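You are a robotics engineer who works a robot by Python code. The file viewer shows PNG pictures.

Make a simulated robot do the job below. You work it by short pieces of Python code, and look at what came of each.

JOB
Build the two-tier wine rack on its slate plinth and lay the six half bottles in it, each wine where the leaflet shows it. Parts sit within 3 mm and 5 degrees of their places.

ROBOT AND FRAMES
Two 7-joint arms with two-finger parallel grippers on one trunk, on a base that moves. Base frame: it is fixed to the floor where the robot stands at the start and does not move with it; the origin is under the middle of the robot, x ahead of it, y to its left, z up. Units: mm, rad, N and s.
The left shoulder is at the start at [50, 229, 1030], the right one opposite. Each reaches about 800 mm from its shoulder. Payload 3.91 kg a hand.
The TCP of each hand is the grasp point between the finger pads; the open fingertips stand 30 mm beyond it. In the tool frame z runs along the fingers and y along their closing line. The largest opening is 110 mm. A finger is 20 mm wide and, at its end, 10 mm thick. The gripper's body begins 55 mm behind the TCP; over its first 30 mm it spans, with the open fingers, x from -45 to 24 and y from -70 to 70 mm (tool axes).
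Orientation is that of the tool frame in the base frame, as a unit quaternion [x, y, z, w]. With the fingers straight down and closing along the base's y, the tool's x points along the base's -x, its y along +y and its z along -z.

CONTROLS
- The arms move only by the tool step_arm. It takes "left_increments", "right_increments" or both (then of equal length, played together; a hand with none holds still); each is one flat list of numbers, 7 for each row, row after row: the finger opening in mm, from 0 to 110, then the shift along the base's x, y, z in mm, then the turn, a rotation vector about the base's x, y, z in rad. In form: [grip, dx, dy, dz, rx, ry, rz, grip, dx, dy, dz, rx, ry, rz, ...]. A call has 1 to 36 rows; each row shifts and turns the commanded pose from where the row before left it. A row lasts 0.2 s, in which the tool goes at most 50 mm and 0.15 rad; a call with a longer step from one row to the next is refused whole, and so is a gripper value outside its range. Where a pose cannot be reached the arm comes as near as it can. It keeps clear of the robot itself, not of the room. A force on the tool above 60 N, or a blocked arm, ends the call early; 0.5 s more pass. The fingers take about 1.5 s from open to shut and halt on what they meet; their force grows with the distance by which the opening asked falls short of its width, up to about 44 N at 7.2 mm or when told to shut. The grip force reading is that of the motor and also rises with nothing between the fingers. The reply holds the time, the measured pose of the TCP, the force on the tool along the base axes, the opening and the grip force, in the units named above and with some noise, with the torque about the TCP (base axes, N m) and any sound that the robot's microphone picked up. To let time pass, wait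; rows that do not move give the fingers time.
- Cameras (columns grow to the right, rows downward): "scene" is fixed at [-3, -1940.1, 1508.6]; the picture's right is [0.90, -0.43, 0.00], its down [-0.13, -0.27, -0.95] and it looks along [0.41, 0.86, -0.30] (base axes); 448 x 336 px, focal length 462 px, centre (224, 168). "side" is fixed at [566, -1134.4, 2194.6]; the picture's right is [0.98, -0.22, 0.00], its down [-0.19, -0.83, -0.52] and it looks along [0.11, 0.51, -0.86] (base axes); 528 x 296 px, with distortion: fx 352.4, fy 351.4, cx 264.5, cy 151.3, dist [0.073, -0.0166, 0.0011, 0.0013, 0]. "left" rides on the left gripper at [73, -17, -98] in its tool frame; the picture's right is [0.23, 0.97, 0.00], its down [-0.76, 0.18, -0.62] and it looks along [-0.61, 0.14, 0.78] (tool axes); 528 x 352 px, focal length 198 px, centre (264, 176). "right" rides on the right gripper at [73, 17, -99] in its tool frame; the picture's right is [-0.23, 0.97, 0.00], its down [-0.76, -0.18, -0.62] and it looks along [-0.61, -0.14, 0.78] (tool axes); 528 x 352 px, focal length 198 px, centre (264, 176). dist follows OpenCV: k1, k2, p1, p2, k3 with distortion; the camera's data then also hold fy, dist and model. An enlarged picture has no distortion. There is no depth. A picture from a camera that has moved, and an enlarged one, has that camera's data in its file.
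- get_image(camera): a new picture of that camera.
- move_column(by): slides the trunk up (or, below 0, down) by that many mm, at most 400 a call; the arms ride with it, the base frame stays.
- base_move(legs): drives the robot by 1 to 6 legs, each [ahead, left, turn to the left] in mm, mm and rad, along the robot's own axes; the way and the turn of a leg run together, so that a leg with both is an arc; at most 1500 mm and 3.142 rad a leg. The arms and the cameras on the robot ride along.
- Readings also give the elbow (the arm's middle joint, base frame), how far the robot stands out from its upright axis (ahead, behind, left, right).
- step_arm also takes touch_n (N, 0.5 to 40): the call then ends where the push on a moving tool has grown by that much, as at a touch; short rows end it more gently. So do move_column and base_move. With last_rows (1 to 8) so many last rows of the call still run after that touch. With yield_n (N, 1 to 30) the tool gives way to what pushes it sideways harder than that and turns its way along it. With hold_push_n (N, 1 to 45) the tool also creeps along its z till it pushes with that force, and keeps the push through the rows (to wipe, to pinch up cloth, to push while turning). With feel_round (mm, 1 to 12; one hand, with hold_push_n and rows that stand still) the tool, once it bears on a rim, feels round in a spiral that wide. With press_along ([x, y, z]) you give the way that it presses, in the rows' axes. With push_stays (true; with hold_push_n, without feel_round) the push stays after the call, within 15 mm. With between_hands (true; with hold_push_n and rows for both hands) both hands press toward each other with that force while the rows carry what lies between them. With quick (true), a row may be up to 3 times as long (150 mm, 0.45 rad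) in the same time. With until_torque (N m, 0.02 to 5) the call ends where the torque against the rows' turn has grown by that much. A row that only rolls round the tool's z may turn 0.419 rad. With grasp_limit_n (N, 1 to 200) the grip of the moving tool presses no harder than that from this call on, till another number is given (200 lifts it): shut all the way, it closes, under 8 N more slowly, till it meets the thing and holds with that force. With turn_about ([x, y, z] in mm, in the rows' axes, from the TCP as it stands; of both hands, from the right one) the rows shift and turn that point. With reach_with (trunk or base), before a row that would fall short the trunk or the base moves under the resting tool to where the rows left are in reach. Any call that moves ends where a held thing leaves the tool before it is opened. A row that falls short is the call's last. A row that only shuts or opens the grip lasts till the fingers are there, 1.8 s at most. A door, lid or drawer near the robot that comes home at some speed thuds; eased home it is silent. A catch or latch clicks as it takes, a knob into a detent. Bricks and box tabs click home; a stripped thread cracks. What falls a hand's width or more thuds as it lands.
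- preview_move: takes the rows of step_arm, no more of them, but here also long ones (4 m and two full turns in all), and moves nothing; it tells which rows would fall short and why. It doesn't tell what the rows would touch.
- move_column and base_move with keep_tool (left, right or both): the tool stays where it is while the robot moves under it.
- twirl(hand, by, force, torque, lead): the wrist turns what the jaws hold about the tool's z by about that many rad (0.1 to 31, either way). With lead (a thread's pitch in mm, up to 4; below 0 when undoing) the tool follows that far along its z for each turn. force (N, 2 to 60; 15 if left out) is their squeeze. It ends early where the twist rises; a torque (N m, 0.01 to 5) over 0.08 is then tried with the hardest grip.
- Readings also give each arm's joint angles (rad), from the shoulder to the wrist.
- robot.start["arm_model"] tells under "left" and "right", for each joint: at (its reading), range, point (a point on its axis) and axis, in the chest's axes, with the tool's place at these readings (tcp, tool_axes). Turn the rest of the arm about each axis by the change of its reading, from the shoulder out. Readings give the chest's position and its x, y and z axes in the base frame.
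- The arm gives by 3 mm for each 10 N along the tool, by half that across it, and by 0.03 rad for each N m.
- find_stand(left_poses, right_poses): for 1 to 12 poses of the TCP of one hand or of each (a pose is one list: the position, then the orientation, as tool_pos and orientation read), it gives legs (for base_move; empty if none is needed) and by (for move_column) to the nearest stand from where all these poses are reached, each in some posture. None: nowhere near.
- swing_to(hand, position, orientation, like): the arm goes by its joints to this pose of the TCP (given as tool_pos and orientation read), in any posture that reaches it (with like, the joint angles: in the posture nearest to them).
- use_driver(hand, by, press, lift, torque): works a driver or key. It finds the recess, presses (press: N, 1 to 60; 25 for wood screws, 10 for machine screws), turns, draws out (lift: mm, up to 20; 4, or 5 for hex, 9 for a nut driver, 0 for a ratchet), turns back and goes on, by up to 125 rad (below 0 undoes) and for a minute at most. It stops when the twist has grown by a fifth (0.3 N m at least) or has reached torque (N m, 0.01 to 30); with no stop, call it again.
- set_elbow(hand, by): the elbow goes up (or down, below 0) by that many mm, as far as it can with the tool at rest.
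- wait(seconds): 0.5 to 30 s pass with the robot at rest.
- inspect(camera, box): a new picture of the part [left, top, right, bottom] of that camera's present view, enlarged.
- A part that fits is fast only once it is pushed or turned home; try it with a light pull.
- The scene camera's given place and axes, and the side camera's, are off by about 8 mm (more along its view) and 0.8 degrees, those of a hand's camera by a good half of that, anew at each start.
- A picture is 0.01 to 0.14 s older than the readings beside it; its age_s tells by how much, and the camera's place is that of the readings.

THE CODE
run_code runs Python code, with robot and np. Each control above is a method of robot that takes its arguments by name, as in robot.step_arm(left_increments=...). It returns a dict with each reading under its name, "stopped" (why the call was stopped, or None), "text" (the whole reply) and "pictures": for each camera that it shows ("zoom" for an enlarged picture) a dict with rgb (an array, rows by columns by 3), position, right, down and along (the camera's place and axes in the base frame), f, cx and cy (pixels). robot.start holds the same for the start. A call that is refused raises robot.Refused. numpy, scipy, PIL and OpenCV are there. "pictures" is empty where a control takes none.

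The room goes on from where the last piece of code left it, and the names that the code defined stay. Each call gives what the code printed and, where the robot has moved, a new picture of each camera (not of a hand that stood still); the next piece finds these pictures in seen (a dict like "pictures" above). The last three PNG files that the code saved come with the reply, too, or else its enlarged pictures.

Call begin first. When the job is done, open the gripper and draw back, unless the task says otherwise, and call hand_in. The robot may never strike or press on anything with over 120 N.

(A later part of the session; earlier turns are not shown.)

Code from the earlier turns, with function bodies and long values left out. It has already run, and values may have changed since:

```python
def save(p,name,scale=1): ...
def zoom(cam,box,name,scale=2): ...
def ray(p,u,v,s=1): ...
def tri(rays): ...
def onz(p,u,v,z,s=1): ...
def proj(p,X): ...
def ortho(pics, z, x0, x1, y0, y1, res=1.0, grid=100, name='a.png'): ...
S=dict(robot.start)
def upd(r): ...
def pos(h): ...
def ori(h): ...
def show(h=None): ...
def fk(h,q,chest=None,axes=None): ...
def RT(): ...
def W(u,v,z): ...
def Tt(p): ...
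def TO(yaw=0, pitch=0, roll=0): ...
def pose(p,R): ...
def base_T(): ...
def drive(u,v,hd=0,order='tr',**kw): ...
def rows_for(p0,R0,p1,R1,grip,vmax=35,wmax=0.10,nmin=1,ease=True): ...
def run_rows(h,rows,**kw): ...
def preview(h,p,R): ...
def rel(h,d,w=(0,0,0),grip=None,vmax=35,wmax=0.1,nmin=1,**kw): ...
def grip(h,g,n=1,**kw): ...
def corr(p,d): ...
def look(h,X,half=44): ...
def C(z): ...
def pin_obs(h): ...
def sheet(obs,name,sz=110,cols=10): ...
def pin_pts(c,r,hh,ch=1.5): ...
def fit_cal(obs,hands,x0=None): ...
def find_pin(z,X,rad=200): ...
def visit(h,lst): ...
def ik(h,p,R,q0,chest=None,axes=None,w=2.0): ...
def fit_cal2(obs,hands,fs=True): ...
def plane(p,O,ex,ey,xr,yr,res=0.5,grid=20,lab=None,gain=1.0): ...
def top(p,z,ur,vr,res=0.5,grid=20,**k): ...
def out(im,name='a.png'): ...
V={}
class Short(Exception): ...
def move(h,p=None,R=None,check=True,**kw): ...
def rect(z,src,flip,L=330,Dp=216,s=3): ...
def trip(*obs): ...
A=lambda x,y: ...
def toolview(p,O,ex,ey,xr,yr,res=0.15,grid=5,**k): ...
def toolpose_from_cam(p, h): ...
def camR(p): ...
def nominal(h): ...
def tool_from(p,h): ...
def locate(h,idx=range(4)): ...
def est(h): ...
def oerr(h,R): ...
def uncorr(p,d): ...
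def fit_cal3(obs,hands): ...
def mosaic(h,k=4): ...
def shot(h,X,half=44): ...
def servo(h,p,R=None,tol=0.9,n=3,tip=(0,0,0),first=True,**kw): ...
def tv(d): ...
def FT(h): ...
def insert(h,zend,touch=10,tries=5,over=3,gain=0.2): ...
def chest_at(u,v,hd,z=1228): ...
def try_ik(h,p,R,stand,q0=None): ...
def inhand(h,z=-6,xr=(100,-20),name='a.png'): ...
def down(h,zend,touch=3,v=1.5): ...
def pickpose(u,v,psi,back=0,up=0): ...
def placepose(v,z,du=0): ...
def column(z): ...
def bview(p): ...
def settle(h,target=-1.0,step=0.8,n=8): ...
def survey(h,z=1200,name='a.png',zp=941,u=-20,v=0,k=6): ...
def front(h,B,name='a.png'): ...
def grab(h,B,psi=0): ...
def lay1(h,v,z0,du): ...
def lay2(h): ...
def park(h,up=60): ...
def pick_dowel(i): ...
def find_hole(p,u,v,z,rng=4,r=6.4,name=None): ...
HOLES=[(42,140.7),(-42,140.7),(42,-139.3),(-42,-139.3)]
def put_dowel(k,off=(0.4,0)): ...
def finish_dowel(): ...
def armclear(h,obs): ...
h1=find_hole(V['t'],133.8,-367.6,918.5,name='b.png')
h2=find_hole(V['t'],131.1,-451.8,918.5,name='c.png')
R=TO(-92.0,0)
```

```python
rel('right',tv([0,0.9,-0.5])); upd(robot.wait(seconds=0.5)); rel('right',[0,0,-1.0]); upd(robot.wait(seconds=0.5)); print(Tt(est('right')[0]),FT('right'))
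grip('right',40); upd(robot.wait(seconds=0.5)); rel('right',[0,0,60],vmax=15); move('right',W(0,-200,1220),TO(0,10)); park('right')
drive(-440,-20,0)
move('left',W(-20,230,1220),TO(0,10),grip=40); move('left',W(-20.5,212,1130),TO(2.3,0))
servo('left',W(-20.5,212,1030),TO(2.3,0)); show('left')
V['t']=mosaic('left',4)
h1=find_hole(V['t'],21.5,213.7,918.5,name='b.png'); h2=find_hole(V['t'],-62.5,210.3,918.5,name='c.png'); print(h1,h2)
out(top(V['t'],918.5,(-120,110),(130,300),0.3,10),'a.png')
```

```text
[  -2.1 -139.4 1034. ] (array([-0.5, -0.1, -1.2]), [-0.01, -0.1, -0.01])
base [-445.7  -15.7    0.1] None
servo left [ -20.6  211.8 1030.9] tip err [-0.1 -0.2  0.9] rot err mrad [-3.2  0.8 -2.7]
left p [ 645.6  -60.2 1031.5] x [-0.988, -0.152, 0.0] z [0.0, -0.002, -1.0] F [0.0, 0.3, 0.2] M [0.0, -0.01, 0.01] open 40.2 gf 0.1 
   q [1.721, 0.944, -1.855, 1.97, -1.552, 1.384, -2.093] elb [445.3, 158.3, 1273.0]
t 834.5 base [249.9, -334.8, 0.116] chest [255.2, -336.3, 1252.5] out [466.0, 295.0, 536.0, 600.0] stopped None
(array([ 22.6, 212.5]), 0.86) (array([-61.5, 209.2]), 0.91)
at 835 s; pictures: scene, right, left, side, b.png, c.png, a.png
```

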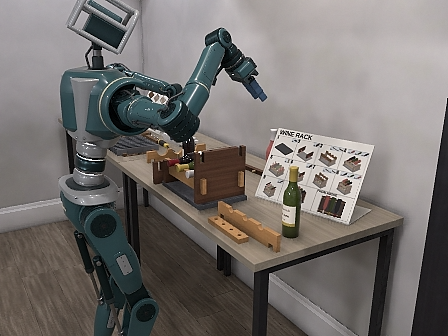

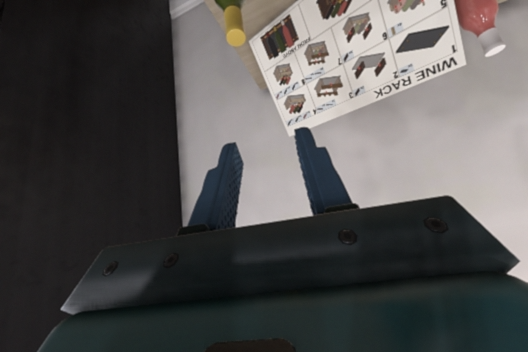

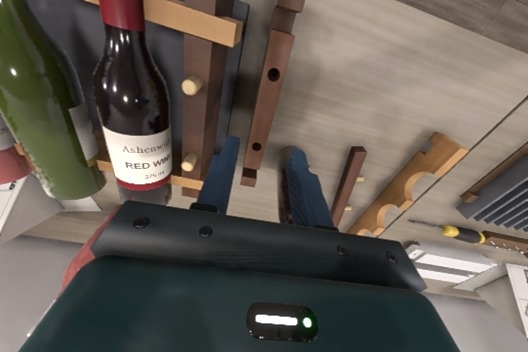

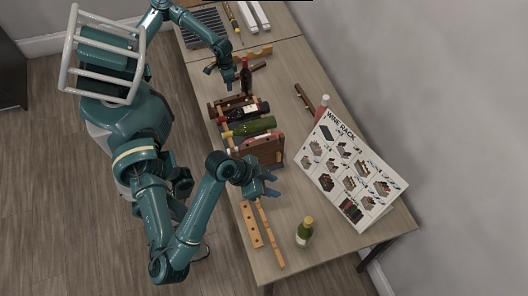

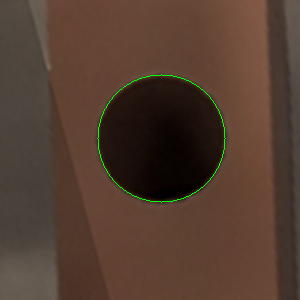

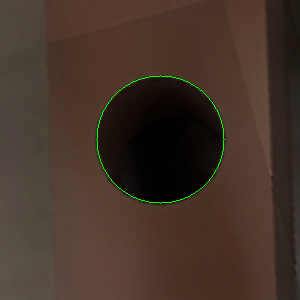

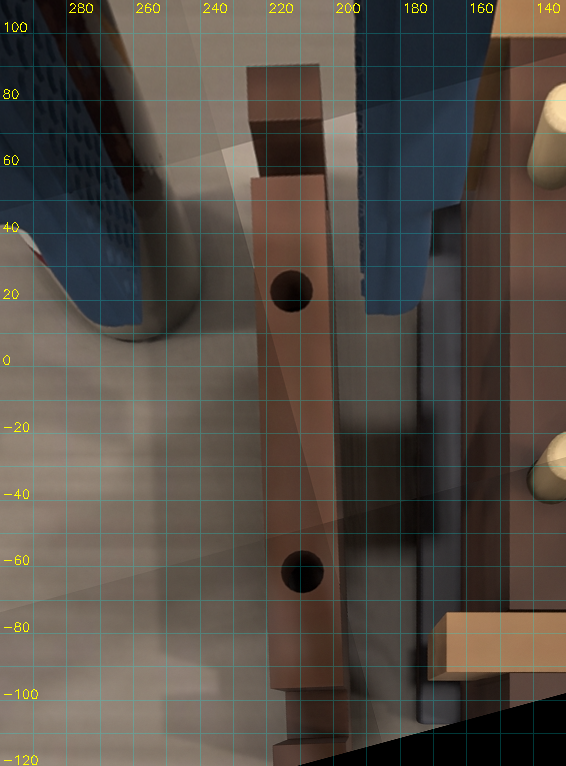

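```python
R=TO(2.25,0)
servo('left',W(-19.8,211.3,965),R,vmax=20); armclear('left',[(87.5,291,1060)])
servo('left',W(-19.8,211.3,913),R,vmax=12,touch_n=4); armclear('left',[(87.5,291,1060)])
grip('left',0); upd(robot.wait(seconds=0.5)); print(Tt(est('left')[0]),FT('left'),S['left_opening'])
rel('left',[0,0,20],vmax=8); print(FT('left'))
move('left',W(-20,212,1100),R,vmax=25)
inhand('left',z=-5.5);
```

```text
servo left [-20.2 211.2 964.8] tip err [-0.4 -0.1 -0.2] rot err mrad [-3.   0.9 -1.3]
  arm axis to (87.5, 291, 1060) 166
servo left [-19.8 211.  913.1] tip err [ 0.  -0.3  0.1] rot err mrad [ 4.2 -4.4  0.3]
  arm axis to (87.5, 291, 1060) 143
[-20.2 210.7 913.3] (array([-0.3,  1.1, -0.5]), [-0.01, -0.02, 0.02]) 21.8
(array([-0. , -0.3, -2.1]), [-0.02, 0.03, 0.01])
at 848 s; pictures: scene, left, side, a.png
```

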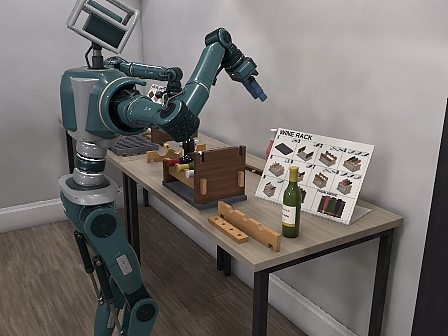

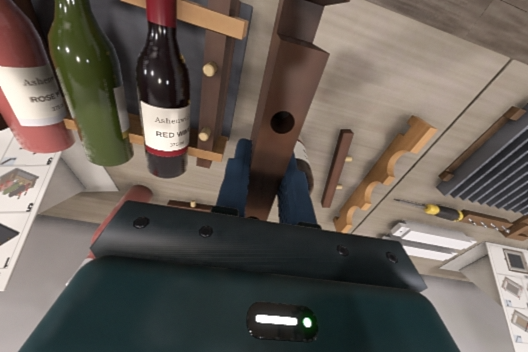

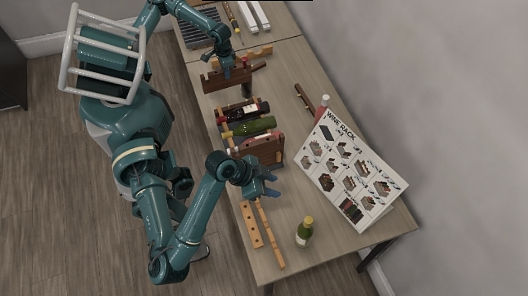

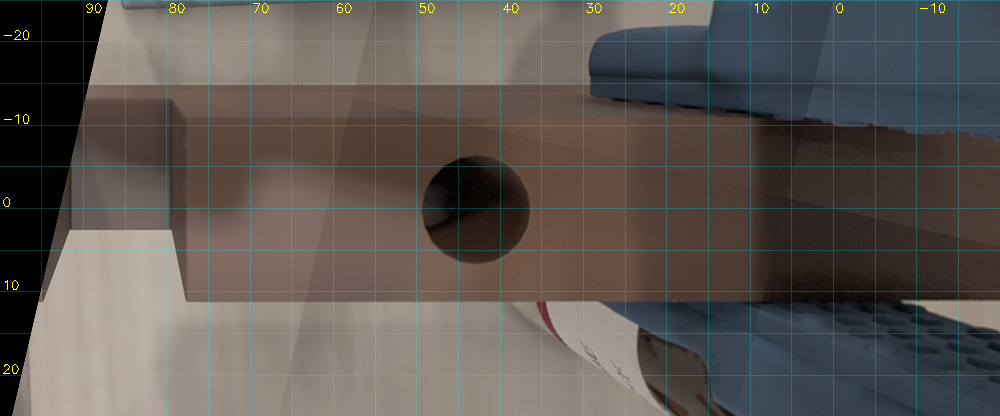

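```python
move('left',W(0.8,140.6,1100),TO(0,0))
servo('left',W(0.8,140.6,1064),TO(0,0),tip=(0,0,93),tol=0.7,n=4,vmax=20)
down('left',1031,touch=8,v=2)
save(look('side',W(0,140,970),44),'b.png',2)
```

```text
off by [3.  3.  0.1] 0.22 deg
servo left [   1.   140.3 1064.4] tip err [ 0.1 -0.3  0.4] rot err mrad [-0.7  1.  -5. ]
STOPPED stopped in row 8 (left hand): the force on the tool changed by as much as was asked; the commanded pose now lies on the row's line, as far along as the tool got
 at [   0.7  139.4 1055.1] F (array([-0.9,  0.5, -0.1]), [0.04, -0.1, 0.01]) (array([-0. ,  0.7, -0.4]), [0.04, -0.12, 0.01])
at 855 s; pictures: scene, left, side, b.png
```

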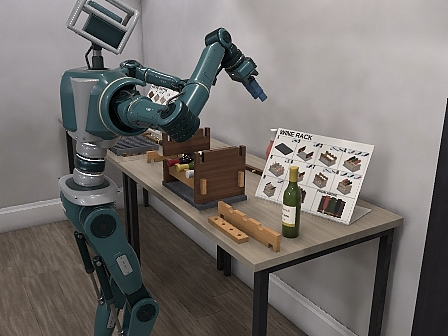

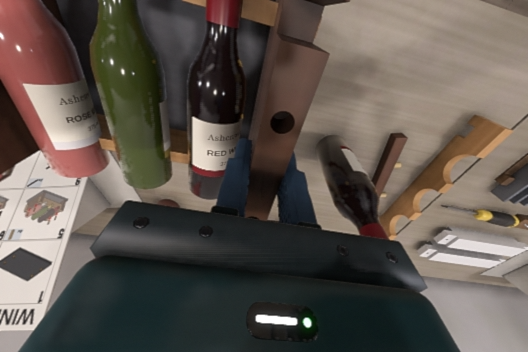

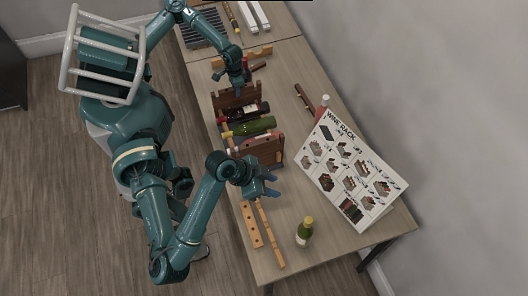

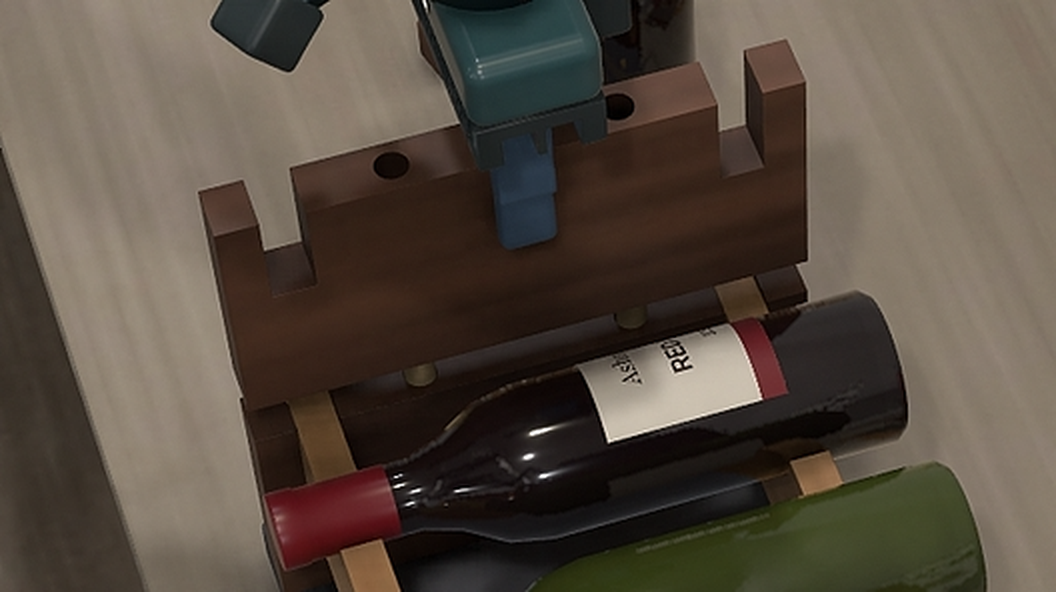

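```python
rel('left',[0,0,2]); rel('left',tv([-0.2,1.4,0]),[0,0,0.004]); upd(robot.wait(seconds=0.5)); tp,tR=est('left'); print(Tt(tp+tR.apply([0,0,93])),(tR*TO().inv()).as_rotvec()*1e3)
down('left',1031,touch=8,v=2)
save(look('side',W(0,140,970),44),'b.png',2)
```

```text
[  1.5 139.7 965. ] [ 1.2 -2.2 -4.4]
STOPPED stopped in row 15 (left hand): the force on the tool changed by as much as was asked; the commanded pose now lies on the row's line, as far along as the tool got
 at [   1.   140.  1035.7] F (array([-0.9,  0.3,  0.6]), [0.06, -0.14, 0.02]) (array([-0.2, -0.3, -1.8]), [0.03, 0.05, 0.01])
at 861 s; pictures: scene, left, side, b.png
```

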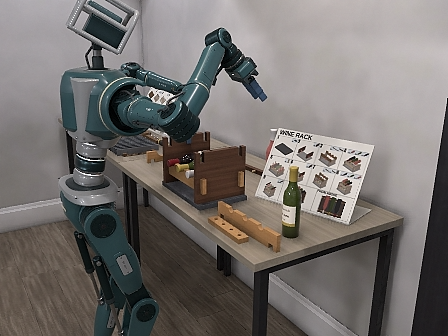

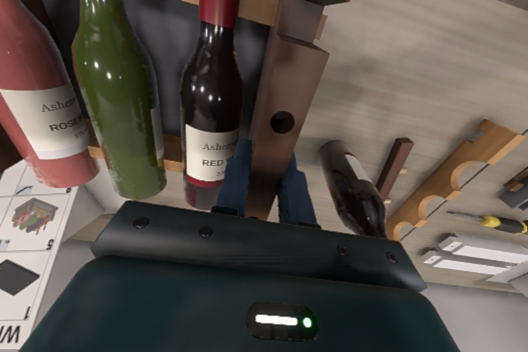

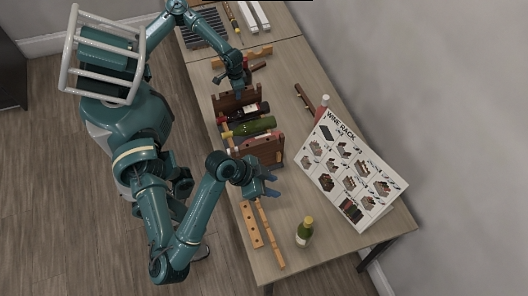

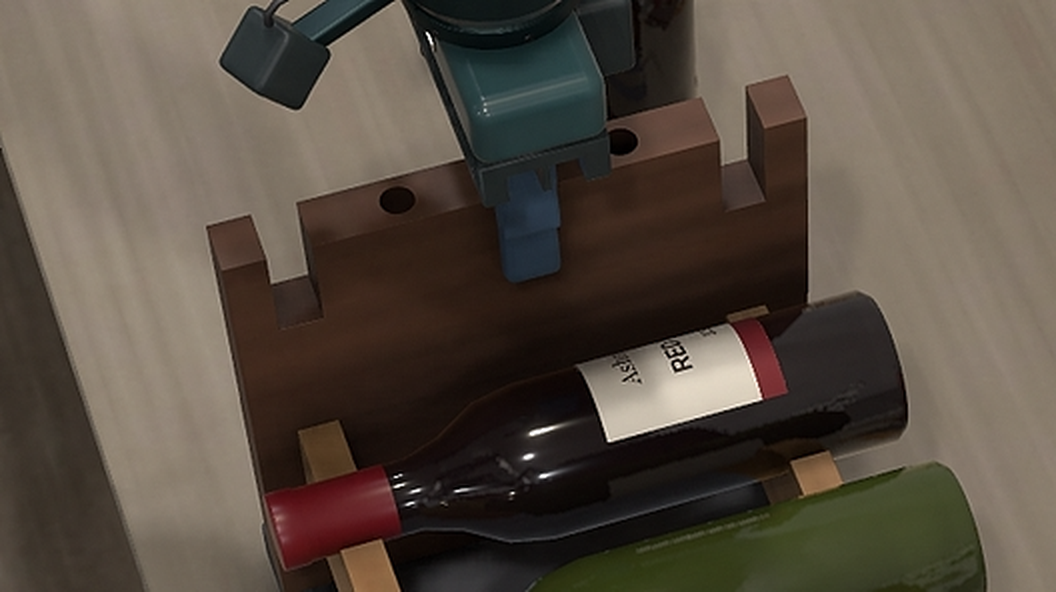

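```python
rel('left',tv([0,0.5,-1.5])); upd(robot.wait(seconds=0.6)); print(Tt(est('left')[0]),FT('left'))
grip('left',40); upd(robot.wait(seconds=0.5)); rel('left',[0,0,60],vmax=15); move('left',W(-20,100,1200),TO(0,0))
V['t']=survey('left',1240,u=-45,v=15,zp=1039)
for u,v in HOLES: print(find_hole(V['t'],u,v,1039))
```

```text
[   1.3  140.8 1035.8] (array([-1.5, -1.3,  3.1]), [-0.05, 0.17, -0.06])
cam [-114.7   -5.1 1352.6]
(array([ 43.9, 142.9]), 1.07)
(array([-41. , 143.4]), 1.11)
(array([  43.1, -139.8]), 1.02)
(array([ -41.6, -140. ]), 1.08)
at 868 s; pictures: scene, left, side, a.png
```

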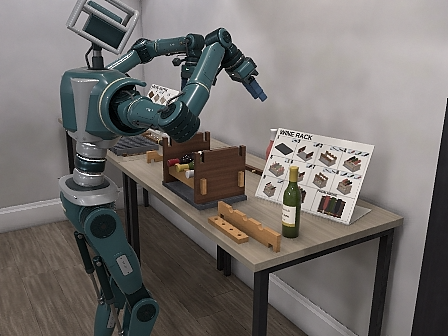

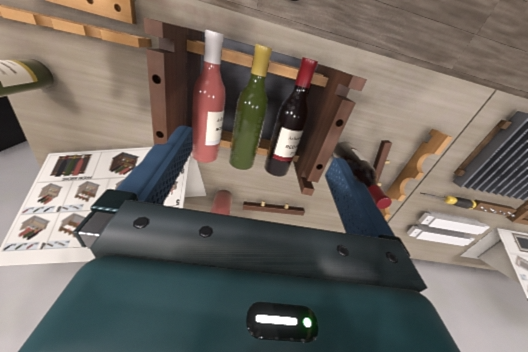

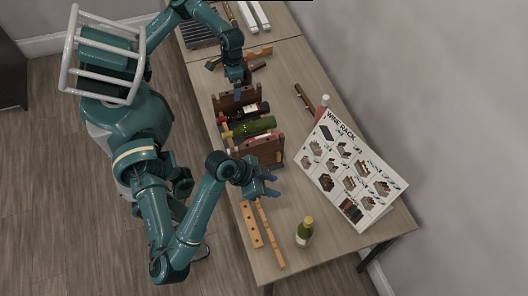

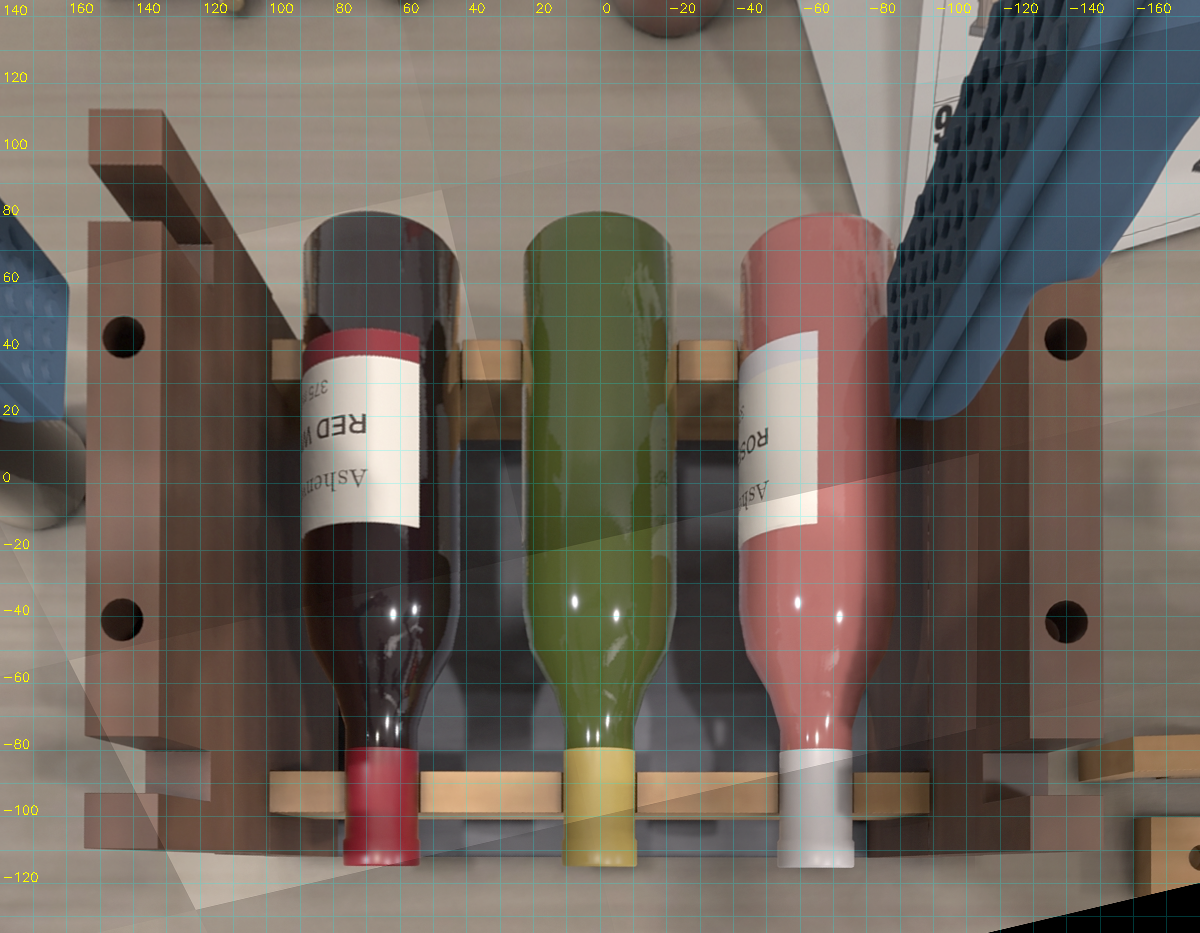

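```python
move('left',W(0,250,1200),TO(0,0),grip=34)
drive(-400,200,0)
move('left',W(165,505,1130),TO(0,0)); move('left',W(165,505,1010),TO(0,0)); upd(robot.wait(seconds=0.6)); show('left')
V['t']=mosaic('left',4)
out(top(V['t'],876,(60,330),(400,570),0.25,10),'a.png')
```

```text
base [-390.7  204.     0.2] None
  off by [ 1.1  1.4 -2.7] 0.22 deg
left p [ 797.3  250.2 1013.4] x [-0.993, -0.122, 0.0] z [0.0, -0.002, -1.0] F [0.4, 0.2, 1.1] M [-0.02, 0.03, -0.03] open 33.6 gf 0.1 
   q [1.599, 0.737, -1.777, 1.26, -1.492, 1.398, -2.625] elb [515.8, 350.0, 1250.3]
t 877.0 base [279.7, -110.1, 0.118] chest [276.0, -107.5, 1250.6] out [607.0, 295.0, 489.0, 600.0] stopped None
at 877 s; pictures: scene, right, left, side, a.png
```

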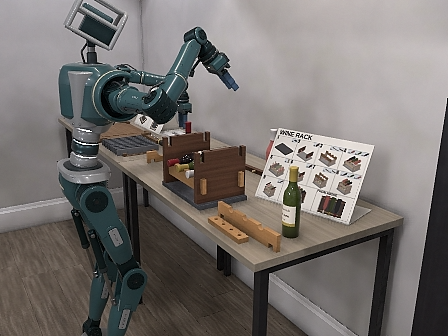

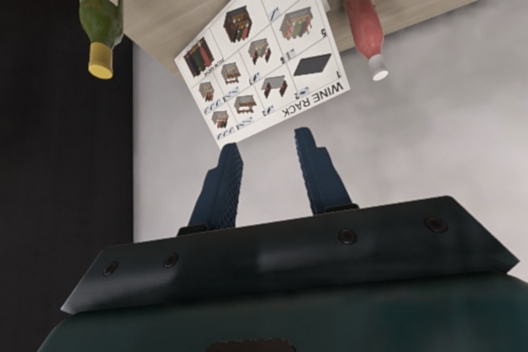

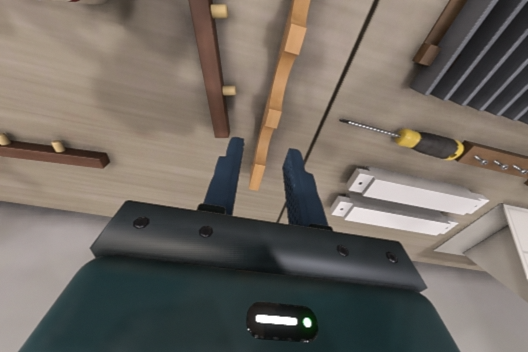

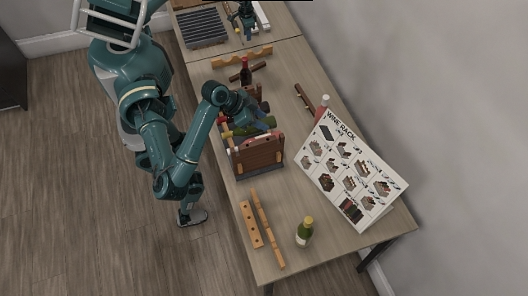

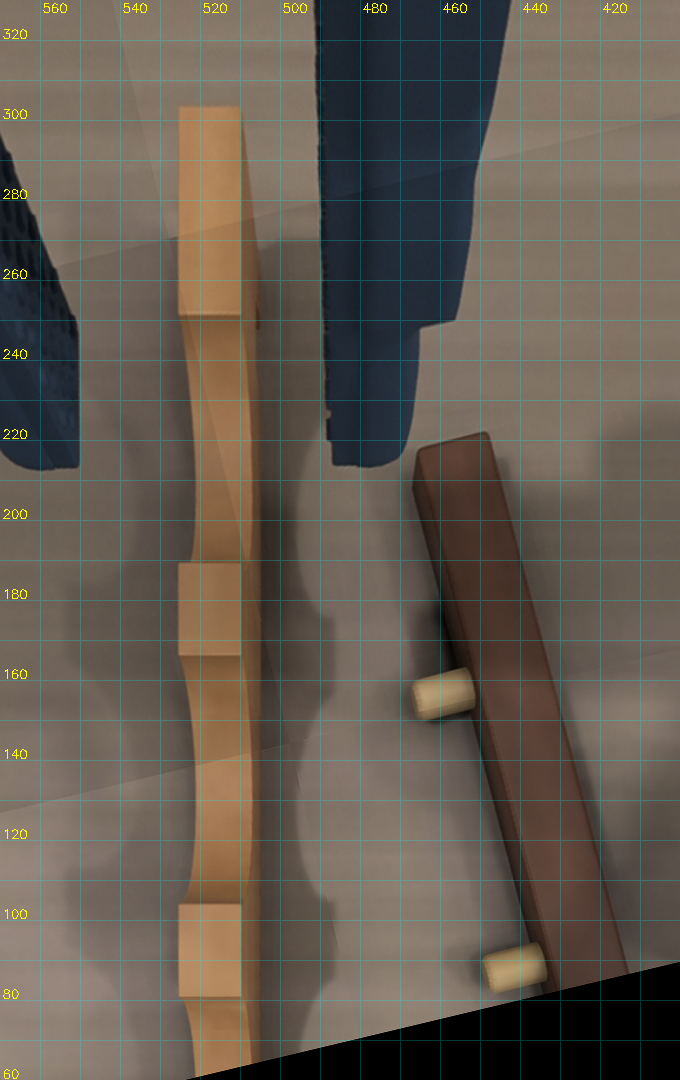

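```python
R=TO(0,0)
servo('left',W(134.9,517.5,925),R,vmax=20)
servo('left',W(134.9,517.5,858),R,vmax=12,touch_n=5)
grip('left',0); upd(robot.wait(seconds=0.5)); print(Tt(est('left')[0]),FT('left'),S['left_opening'])
rel('left',[0,0,20],vmax=8); print(FT('left'))
move('left',W(135,515,1150),R,vmax=25)
inhand('left',z=-19.5);
```

```text
servo left [135.  518.1 924.8] tip err [ 0.1  0.6 -0.2] rot err mrad [-1.1 -2.  -1.8]
servo left [135.5 518.2 858.9] tip err [0.6 0.7 0.9] rot err mrad [-0.6 -1.2 -2.6]
[136.  518.6 858.9] (array([0.1, 1.2, 0.9]), [0.03, -0.01, 0.01]) 15.6
(array([ 1.2,  0.4, -1.5]), [0.03, 0.05, -0.01])
  off by [ 0.6 -0.  -3.6] 0.19 deg
at 893 s; pictures: scene, left, side, a.png
```

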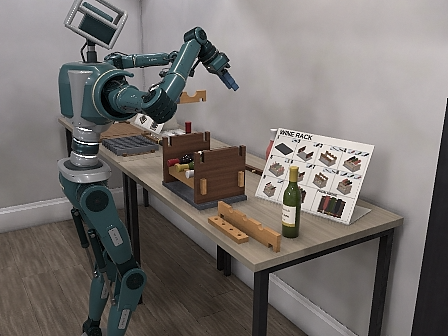

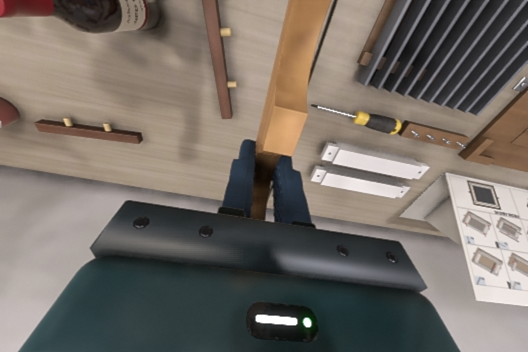

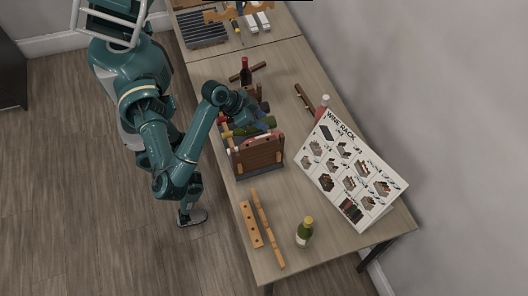

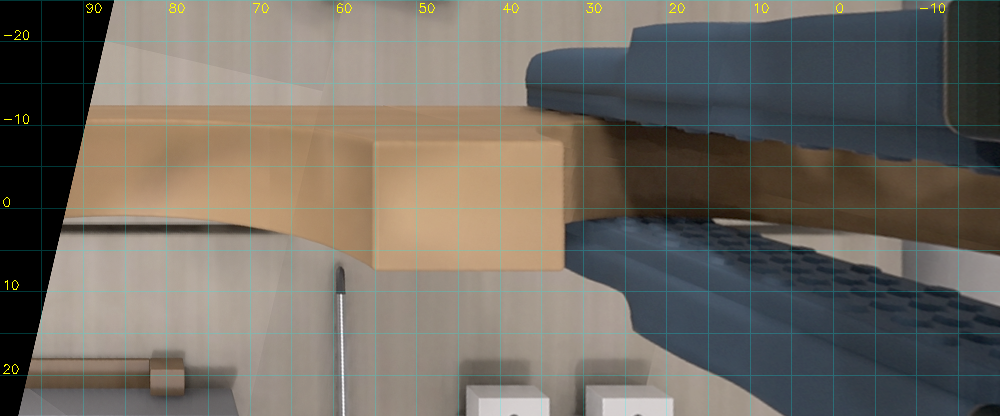

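```python
move('left',W(100,450,1170),TO(45,0))
drive(-390,0,0)
move('left',W(85,60,1170),TO(90,0)); move('left',W(84.6,1.9,1140),TO(90,0))
servo('left',W(84.6,1.9,1088),TO(90,0),tip=(0,0,25),tol=0.6,n=4,vmax=20)
down('left',1066,touch=3,v=3)
save(look('scene',W(85,-135,1035),30),'a.png',2); save(look('scene',W(85,140,1035),30),'b.png',2)
```

```text
off by [-0.7 -1.4  2.7] 0.36 deg
base [-391.4   -6.2    0.3] None
  off by [-2.   1.1 -2.6] 0.35 deg
  off by [0.8 0.8 4.7] 0.34 deg
servo left [  84.7    1.6 1087.2] tip err [ 0.1 -0.2 -0.8] rot err mrad [4.1 2.4 0.6]
 at [  83.9    0.8 1067.8] F (array([ 0.1,  0.3, -1.9]), [-0.03, -0.02, 0.08]) (array([ 1.2, -0. , -1.6]), [-0.03, -0.04, 0.1])
at 910 s; pictures: scene, right, left, side, a.png, b.png
```

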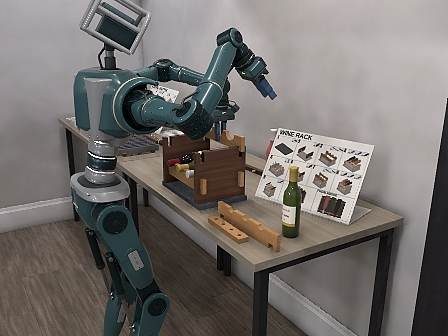

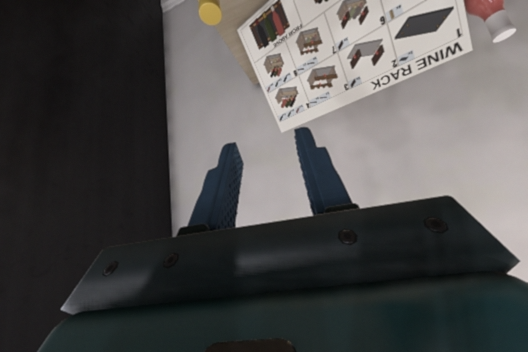

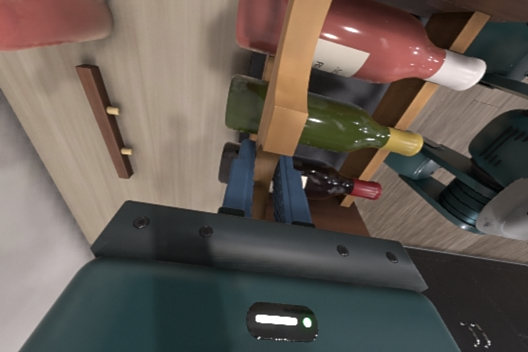

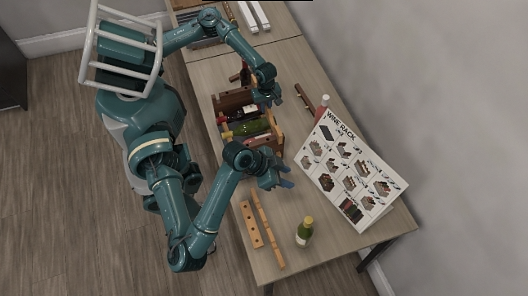

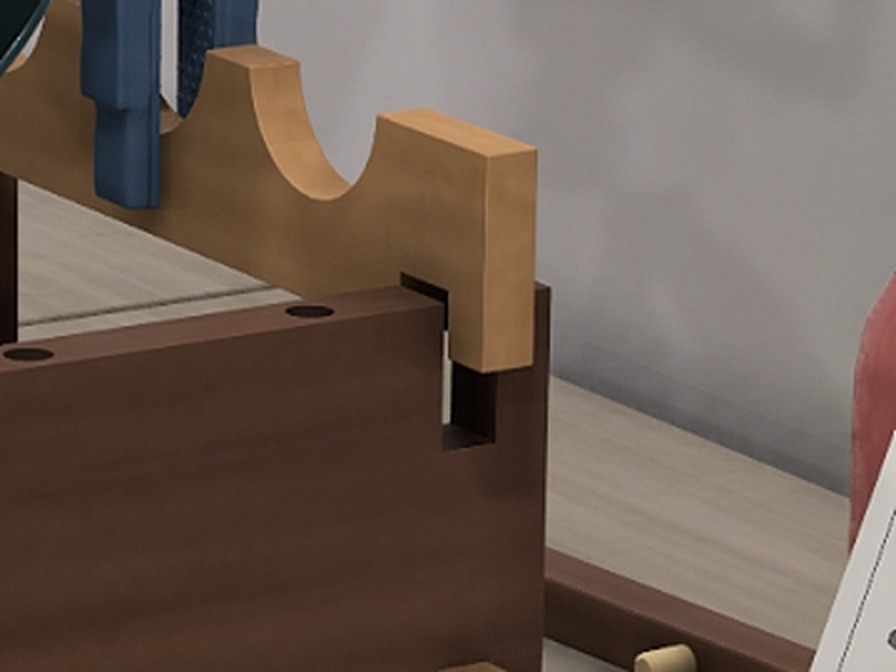

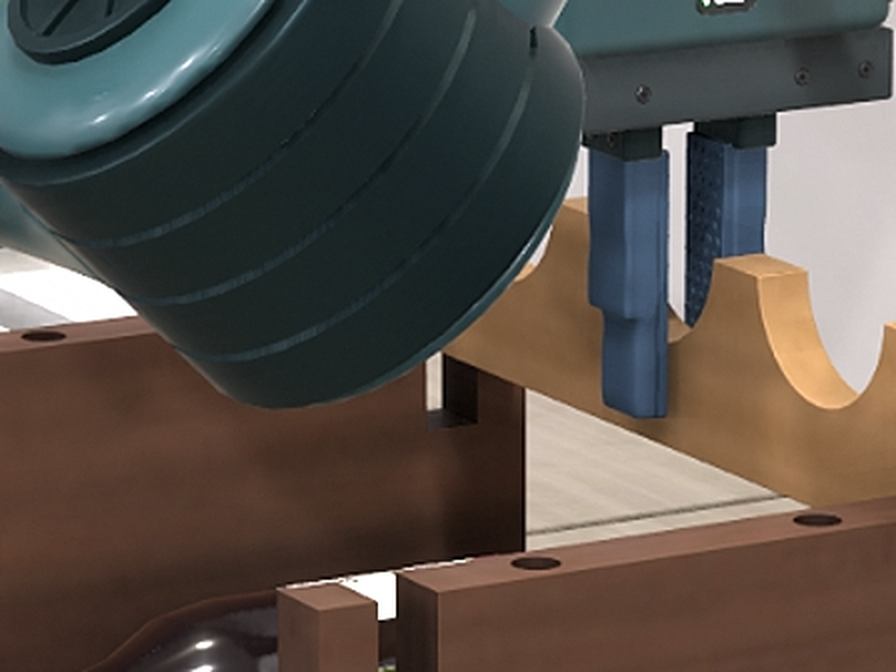

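```python
rel('left',tv([0.1,0.8,0]))
for i in range(3):
    down('left',1019,touch=5)
    z=est('left')[0][2]
    if z<1026 or z>1060: break
save(look('scene',W(85,-135,1030),30),'a.png',2); save(look('side',W(85,140,1035),44),'b.png',2)
```

```text
STOPPED stopped in row 32 (left hand): the force on the tool changed by as much as was asked; the commanded pose now lies on the row's line, as far along as the tool got
 at [  84.9    2.1 1023.3] F (array([-0.4, -0.1,  1.3]), [-0.03, 0.03, 0.0]) (array([ 1.8, -0.6,  0.9]), [-0.32, -0.02, 0.02])
at 918 s; pictures: scene, left, side, a.png, b.png
```

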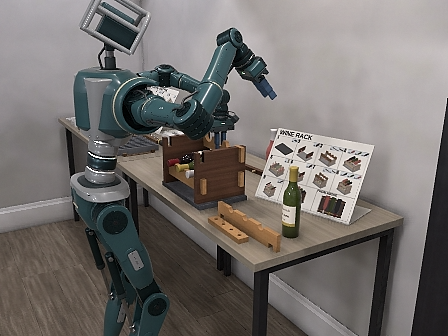

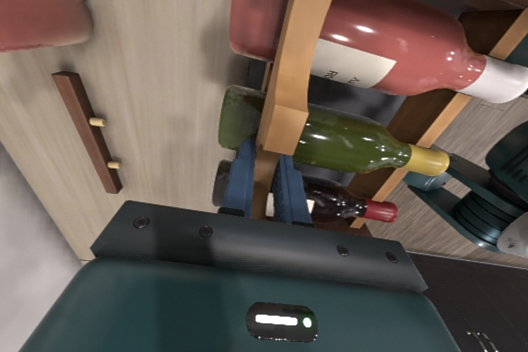

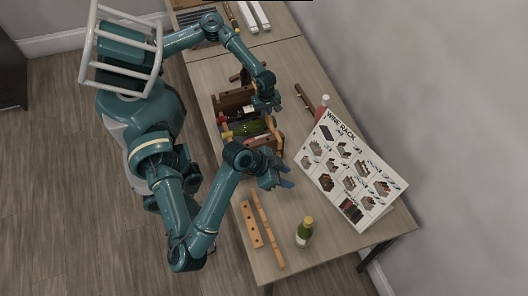

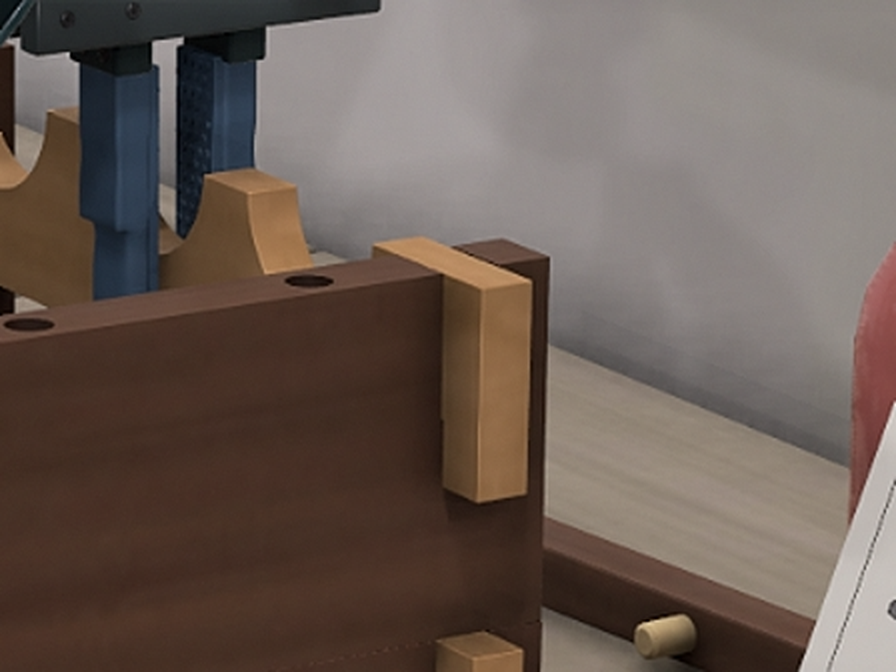

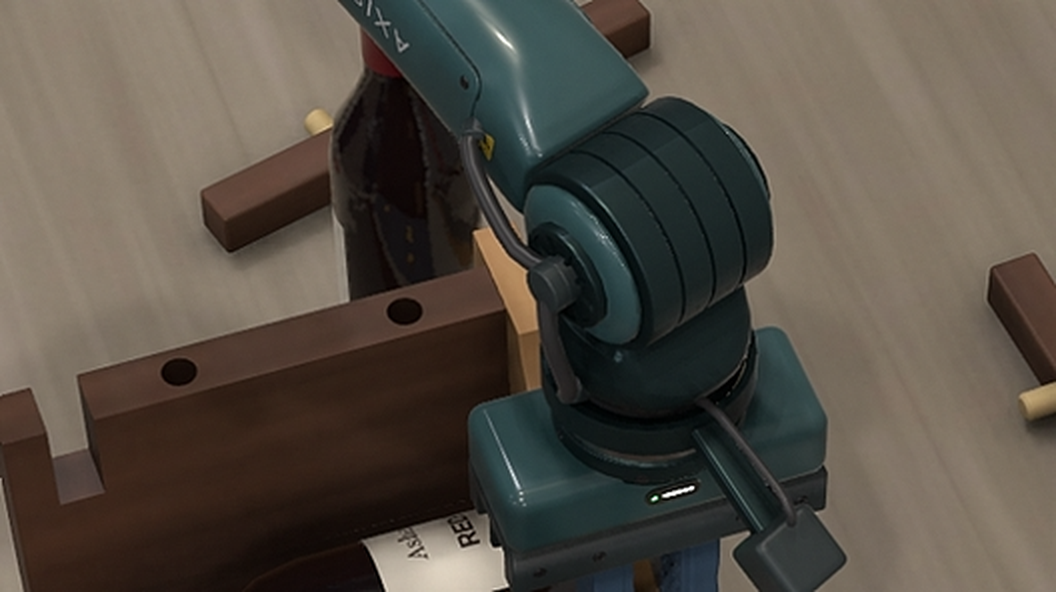

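```python
grip('left',34); upd(robot.wait(seconds=0.5)); rel('left',[0,0,80],vmax=20); move('left',W(20,150,1220),TO(45,0)); move('left',W(-20,250,1240),TO(10,10)); park('left')
drive(-450,-40,0)
move('right',W(-60,-403,1200),TO(-20,10),grip=28); move('right',W(-60,-403,1130),TO(-88.15,0))
servo('right',W(-60.6,-403,960),TO(-88.15,0)); show('right'); armclear('right',[(58.5,-500.4,1060)])
V['t']=mosaic('right',4)
out(top(V['t'],877,(-100,-25),(-510,-310),0.17,10),'a.png')
```

```text
off by [ 1.4 -2.7  1.4] 0.5 deg
base [-451.5  -36.     0.2] None
  off by [-3.2 -0.3 -1.5] 0.21 deg
servo right [ -61.4 -403.   960.1] tip err [-0.8  0.   0.1] rot err mrad [-2.9 -0.5  1.9]
right p [ 675.8 -675.   960.4] x [-0.148, 0.989, -0.003] z [0.0, -0.003, -1.0] F [0.6, -0.3, -0.8] M [0.01, 0.0, 0.0] open 27.7 gf 0.1 
   q [1.344, 1.307, -1.642, 1.929, -1.735, 1.323, -0.96] elb [449.6, -858.3, 1227.9]
t 938.4 base [246.6, -355.9, 0.118] chest [245.9, -357.0, 1250.8] out [448.0, 295.0, 599.0, 585.0] stopped None
  arm axis to (58.5, -500.4, 1060) 179
at 938 s; pictures: scene, right, left, side, a.png
```

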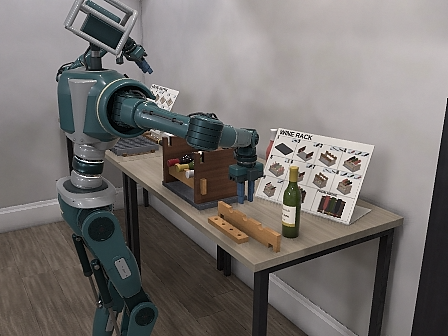

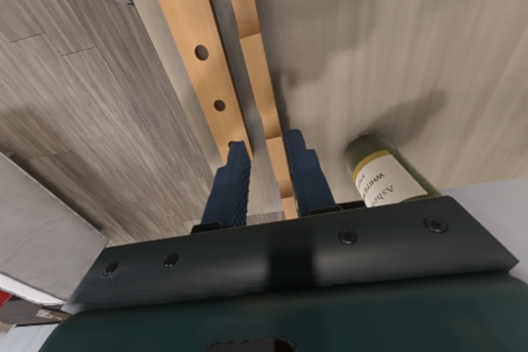

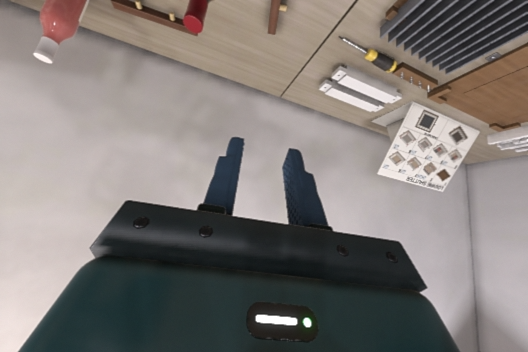

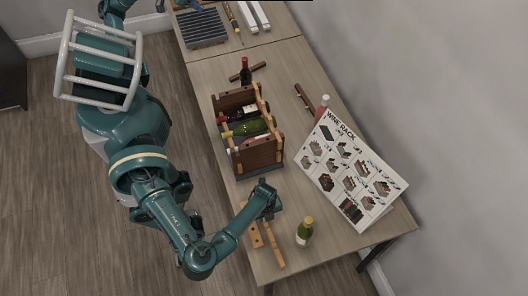

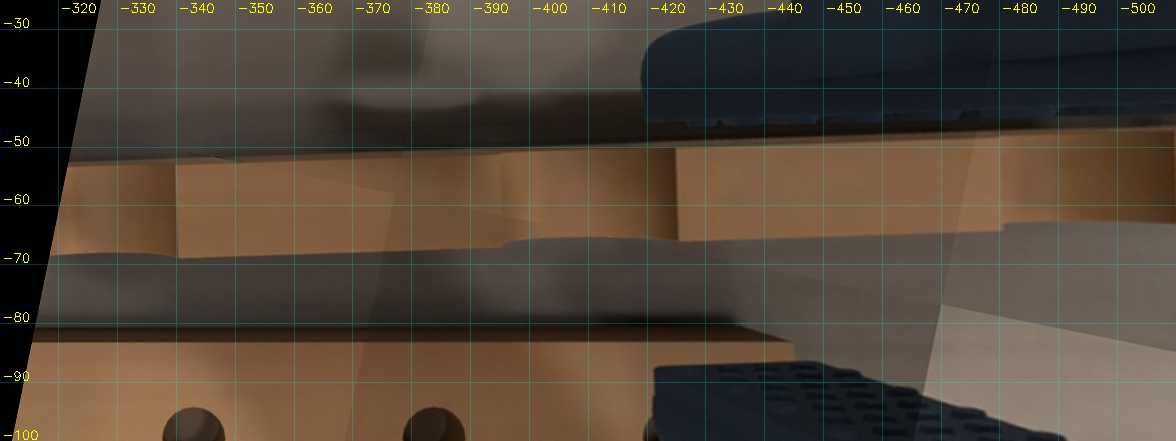

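```python
R=TO(-88.1,0)
servo('right',W(-58.7,-409.7,915),R,vmax=20)
servo('right',W(-58.7,-409.7,861),R,vmax=12,touch_n=5)
grip('right',0); upd(robot.wait(seconds=0.5)); print(Tt(est('right')[0]),FT('right'),S['right_opening'])
rel('right',[0,0,20],vmax=8); print(FT('right'))
move('right',W(-60,-410,1140),R,vmax=25)
inhand('right',z=-16.5);
```

```text
servo right [ -58.3 -410.   915.2] tip err [ 0.4 -0.3  0.2] rot err mrad [-3.5 -1.2 -0.5]
  off by [-1.8  3.6  1.7] 0.51 deg
servo right [ -58.3 -408.5  860.7] tip err [ 0.4  1.2 -0.3] rot err mrad [-3.6 -1.  -1. ]
[ -58.9 -408.8  860.5] (array([ 0.2, -1. , -0.4]), [0.22, 0.05, 0.03]) 15.8
(array([ 0.4,  0.6, -1.9]), [-0.01, -0.03, 0.0])
at 954 s; pictures: scene, right, side, a.png
```

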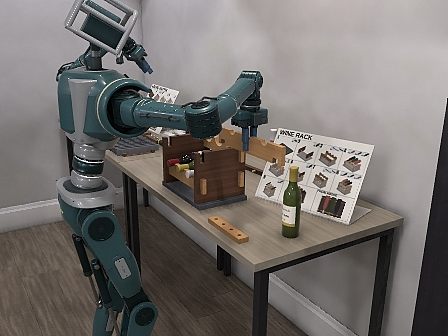

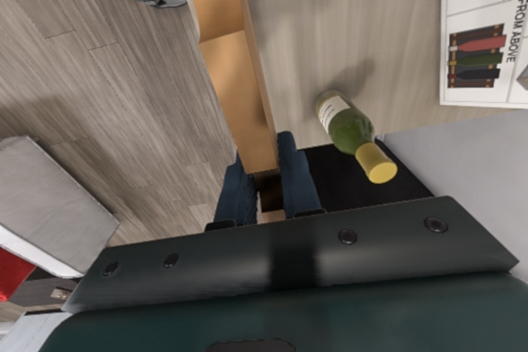

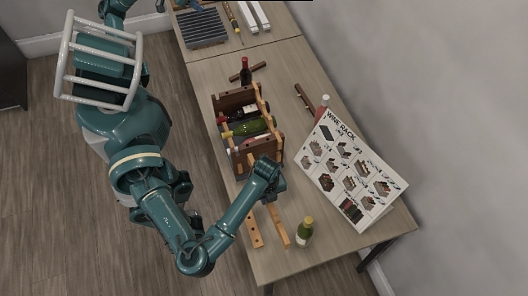

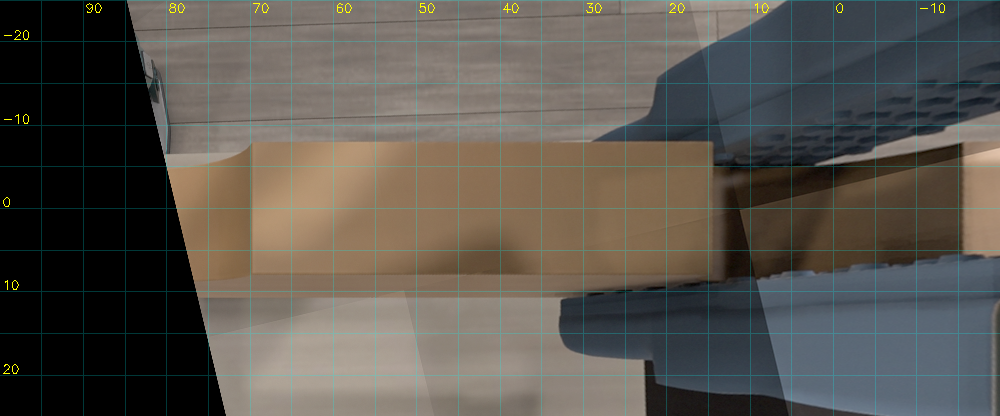

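```python
move('right',W(-85,0,1140),TO(-90,0))
servo('right',W(-85.3,0.7,1092),TO(-90,0),tip=(0,0,25),tol=0.6,n=4,vmax=20)
down('right',1068,touch=3,v=3)
save(look('scene',W(-85,-135,1035),30),'a.png',2); save(look('scene',W(-85,140,1035),30),'b.png',2)
```

```text
off by [-2.   0.3 -3.7] 0.58 deg
  off by [ 3.5 -0.3  1.9] 0.18 deg
servo right [ -85.2    0.9 1092. ] tip err [ 0.   0.2 -0. ] rot err mrad [1.  3.3 1.3]
 at [ -85.     0.6 1067.9] F (array([ 0.2,  0.9, -1.7]), [-0.01, -0.02, -0.01]) (array([-0.7,  0.4, -2.8]), [0.01, -0.02, -0.01])
at 963 s; pictures: scene, right, side, a.png, b.png
```

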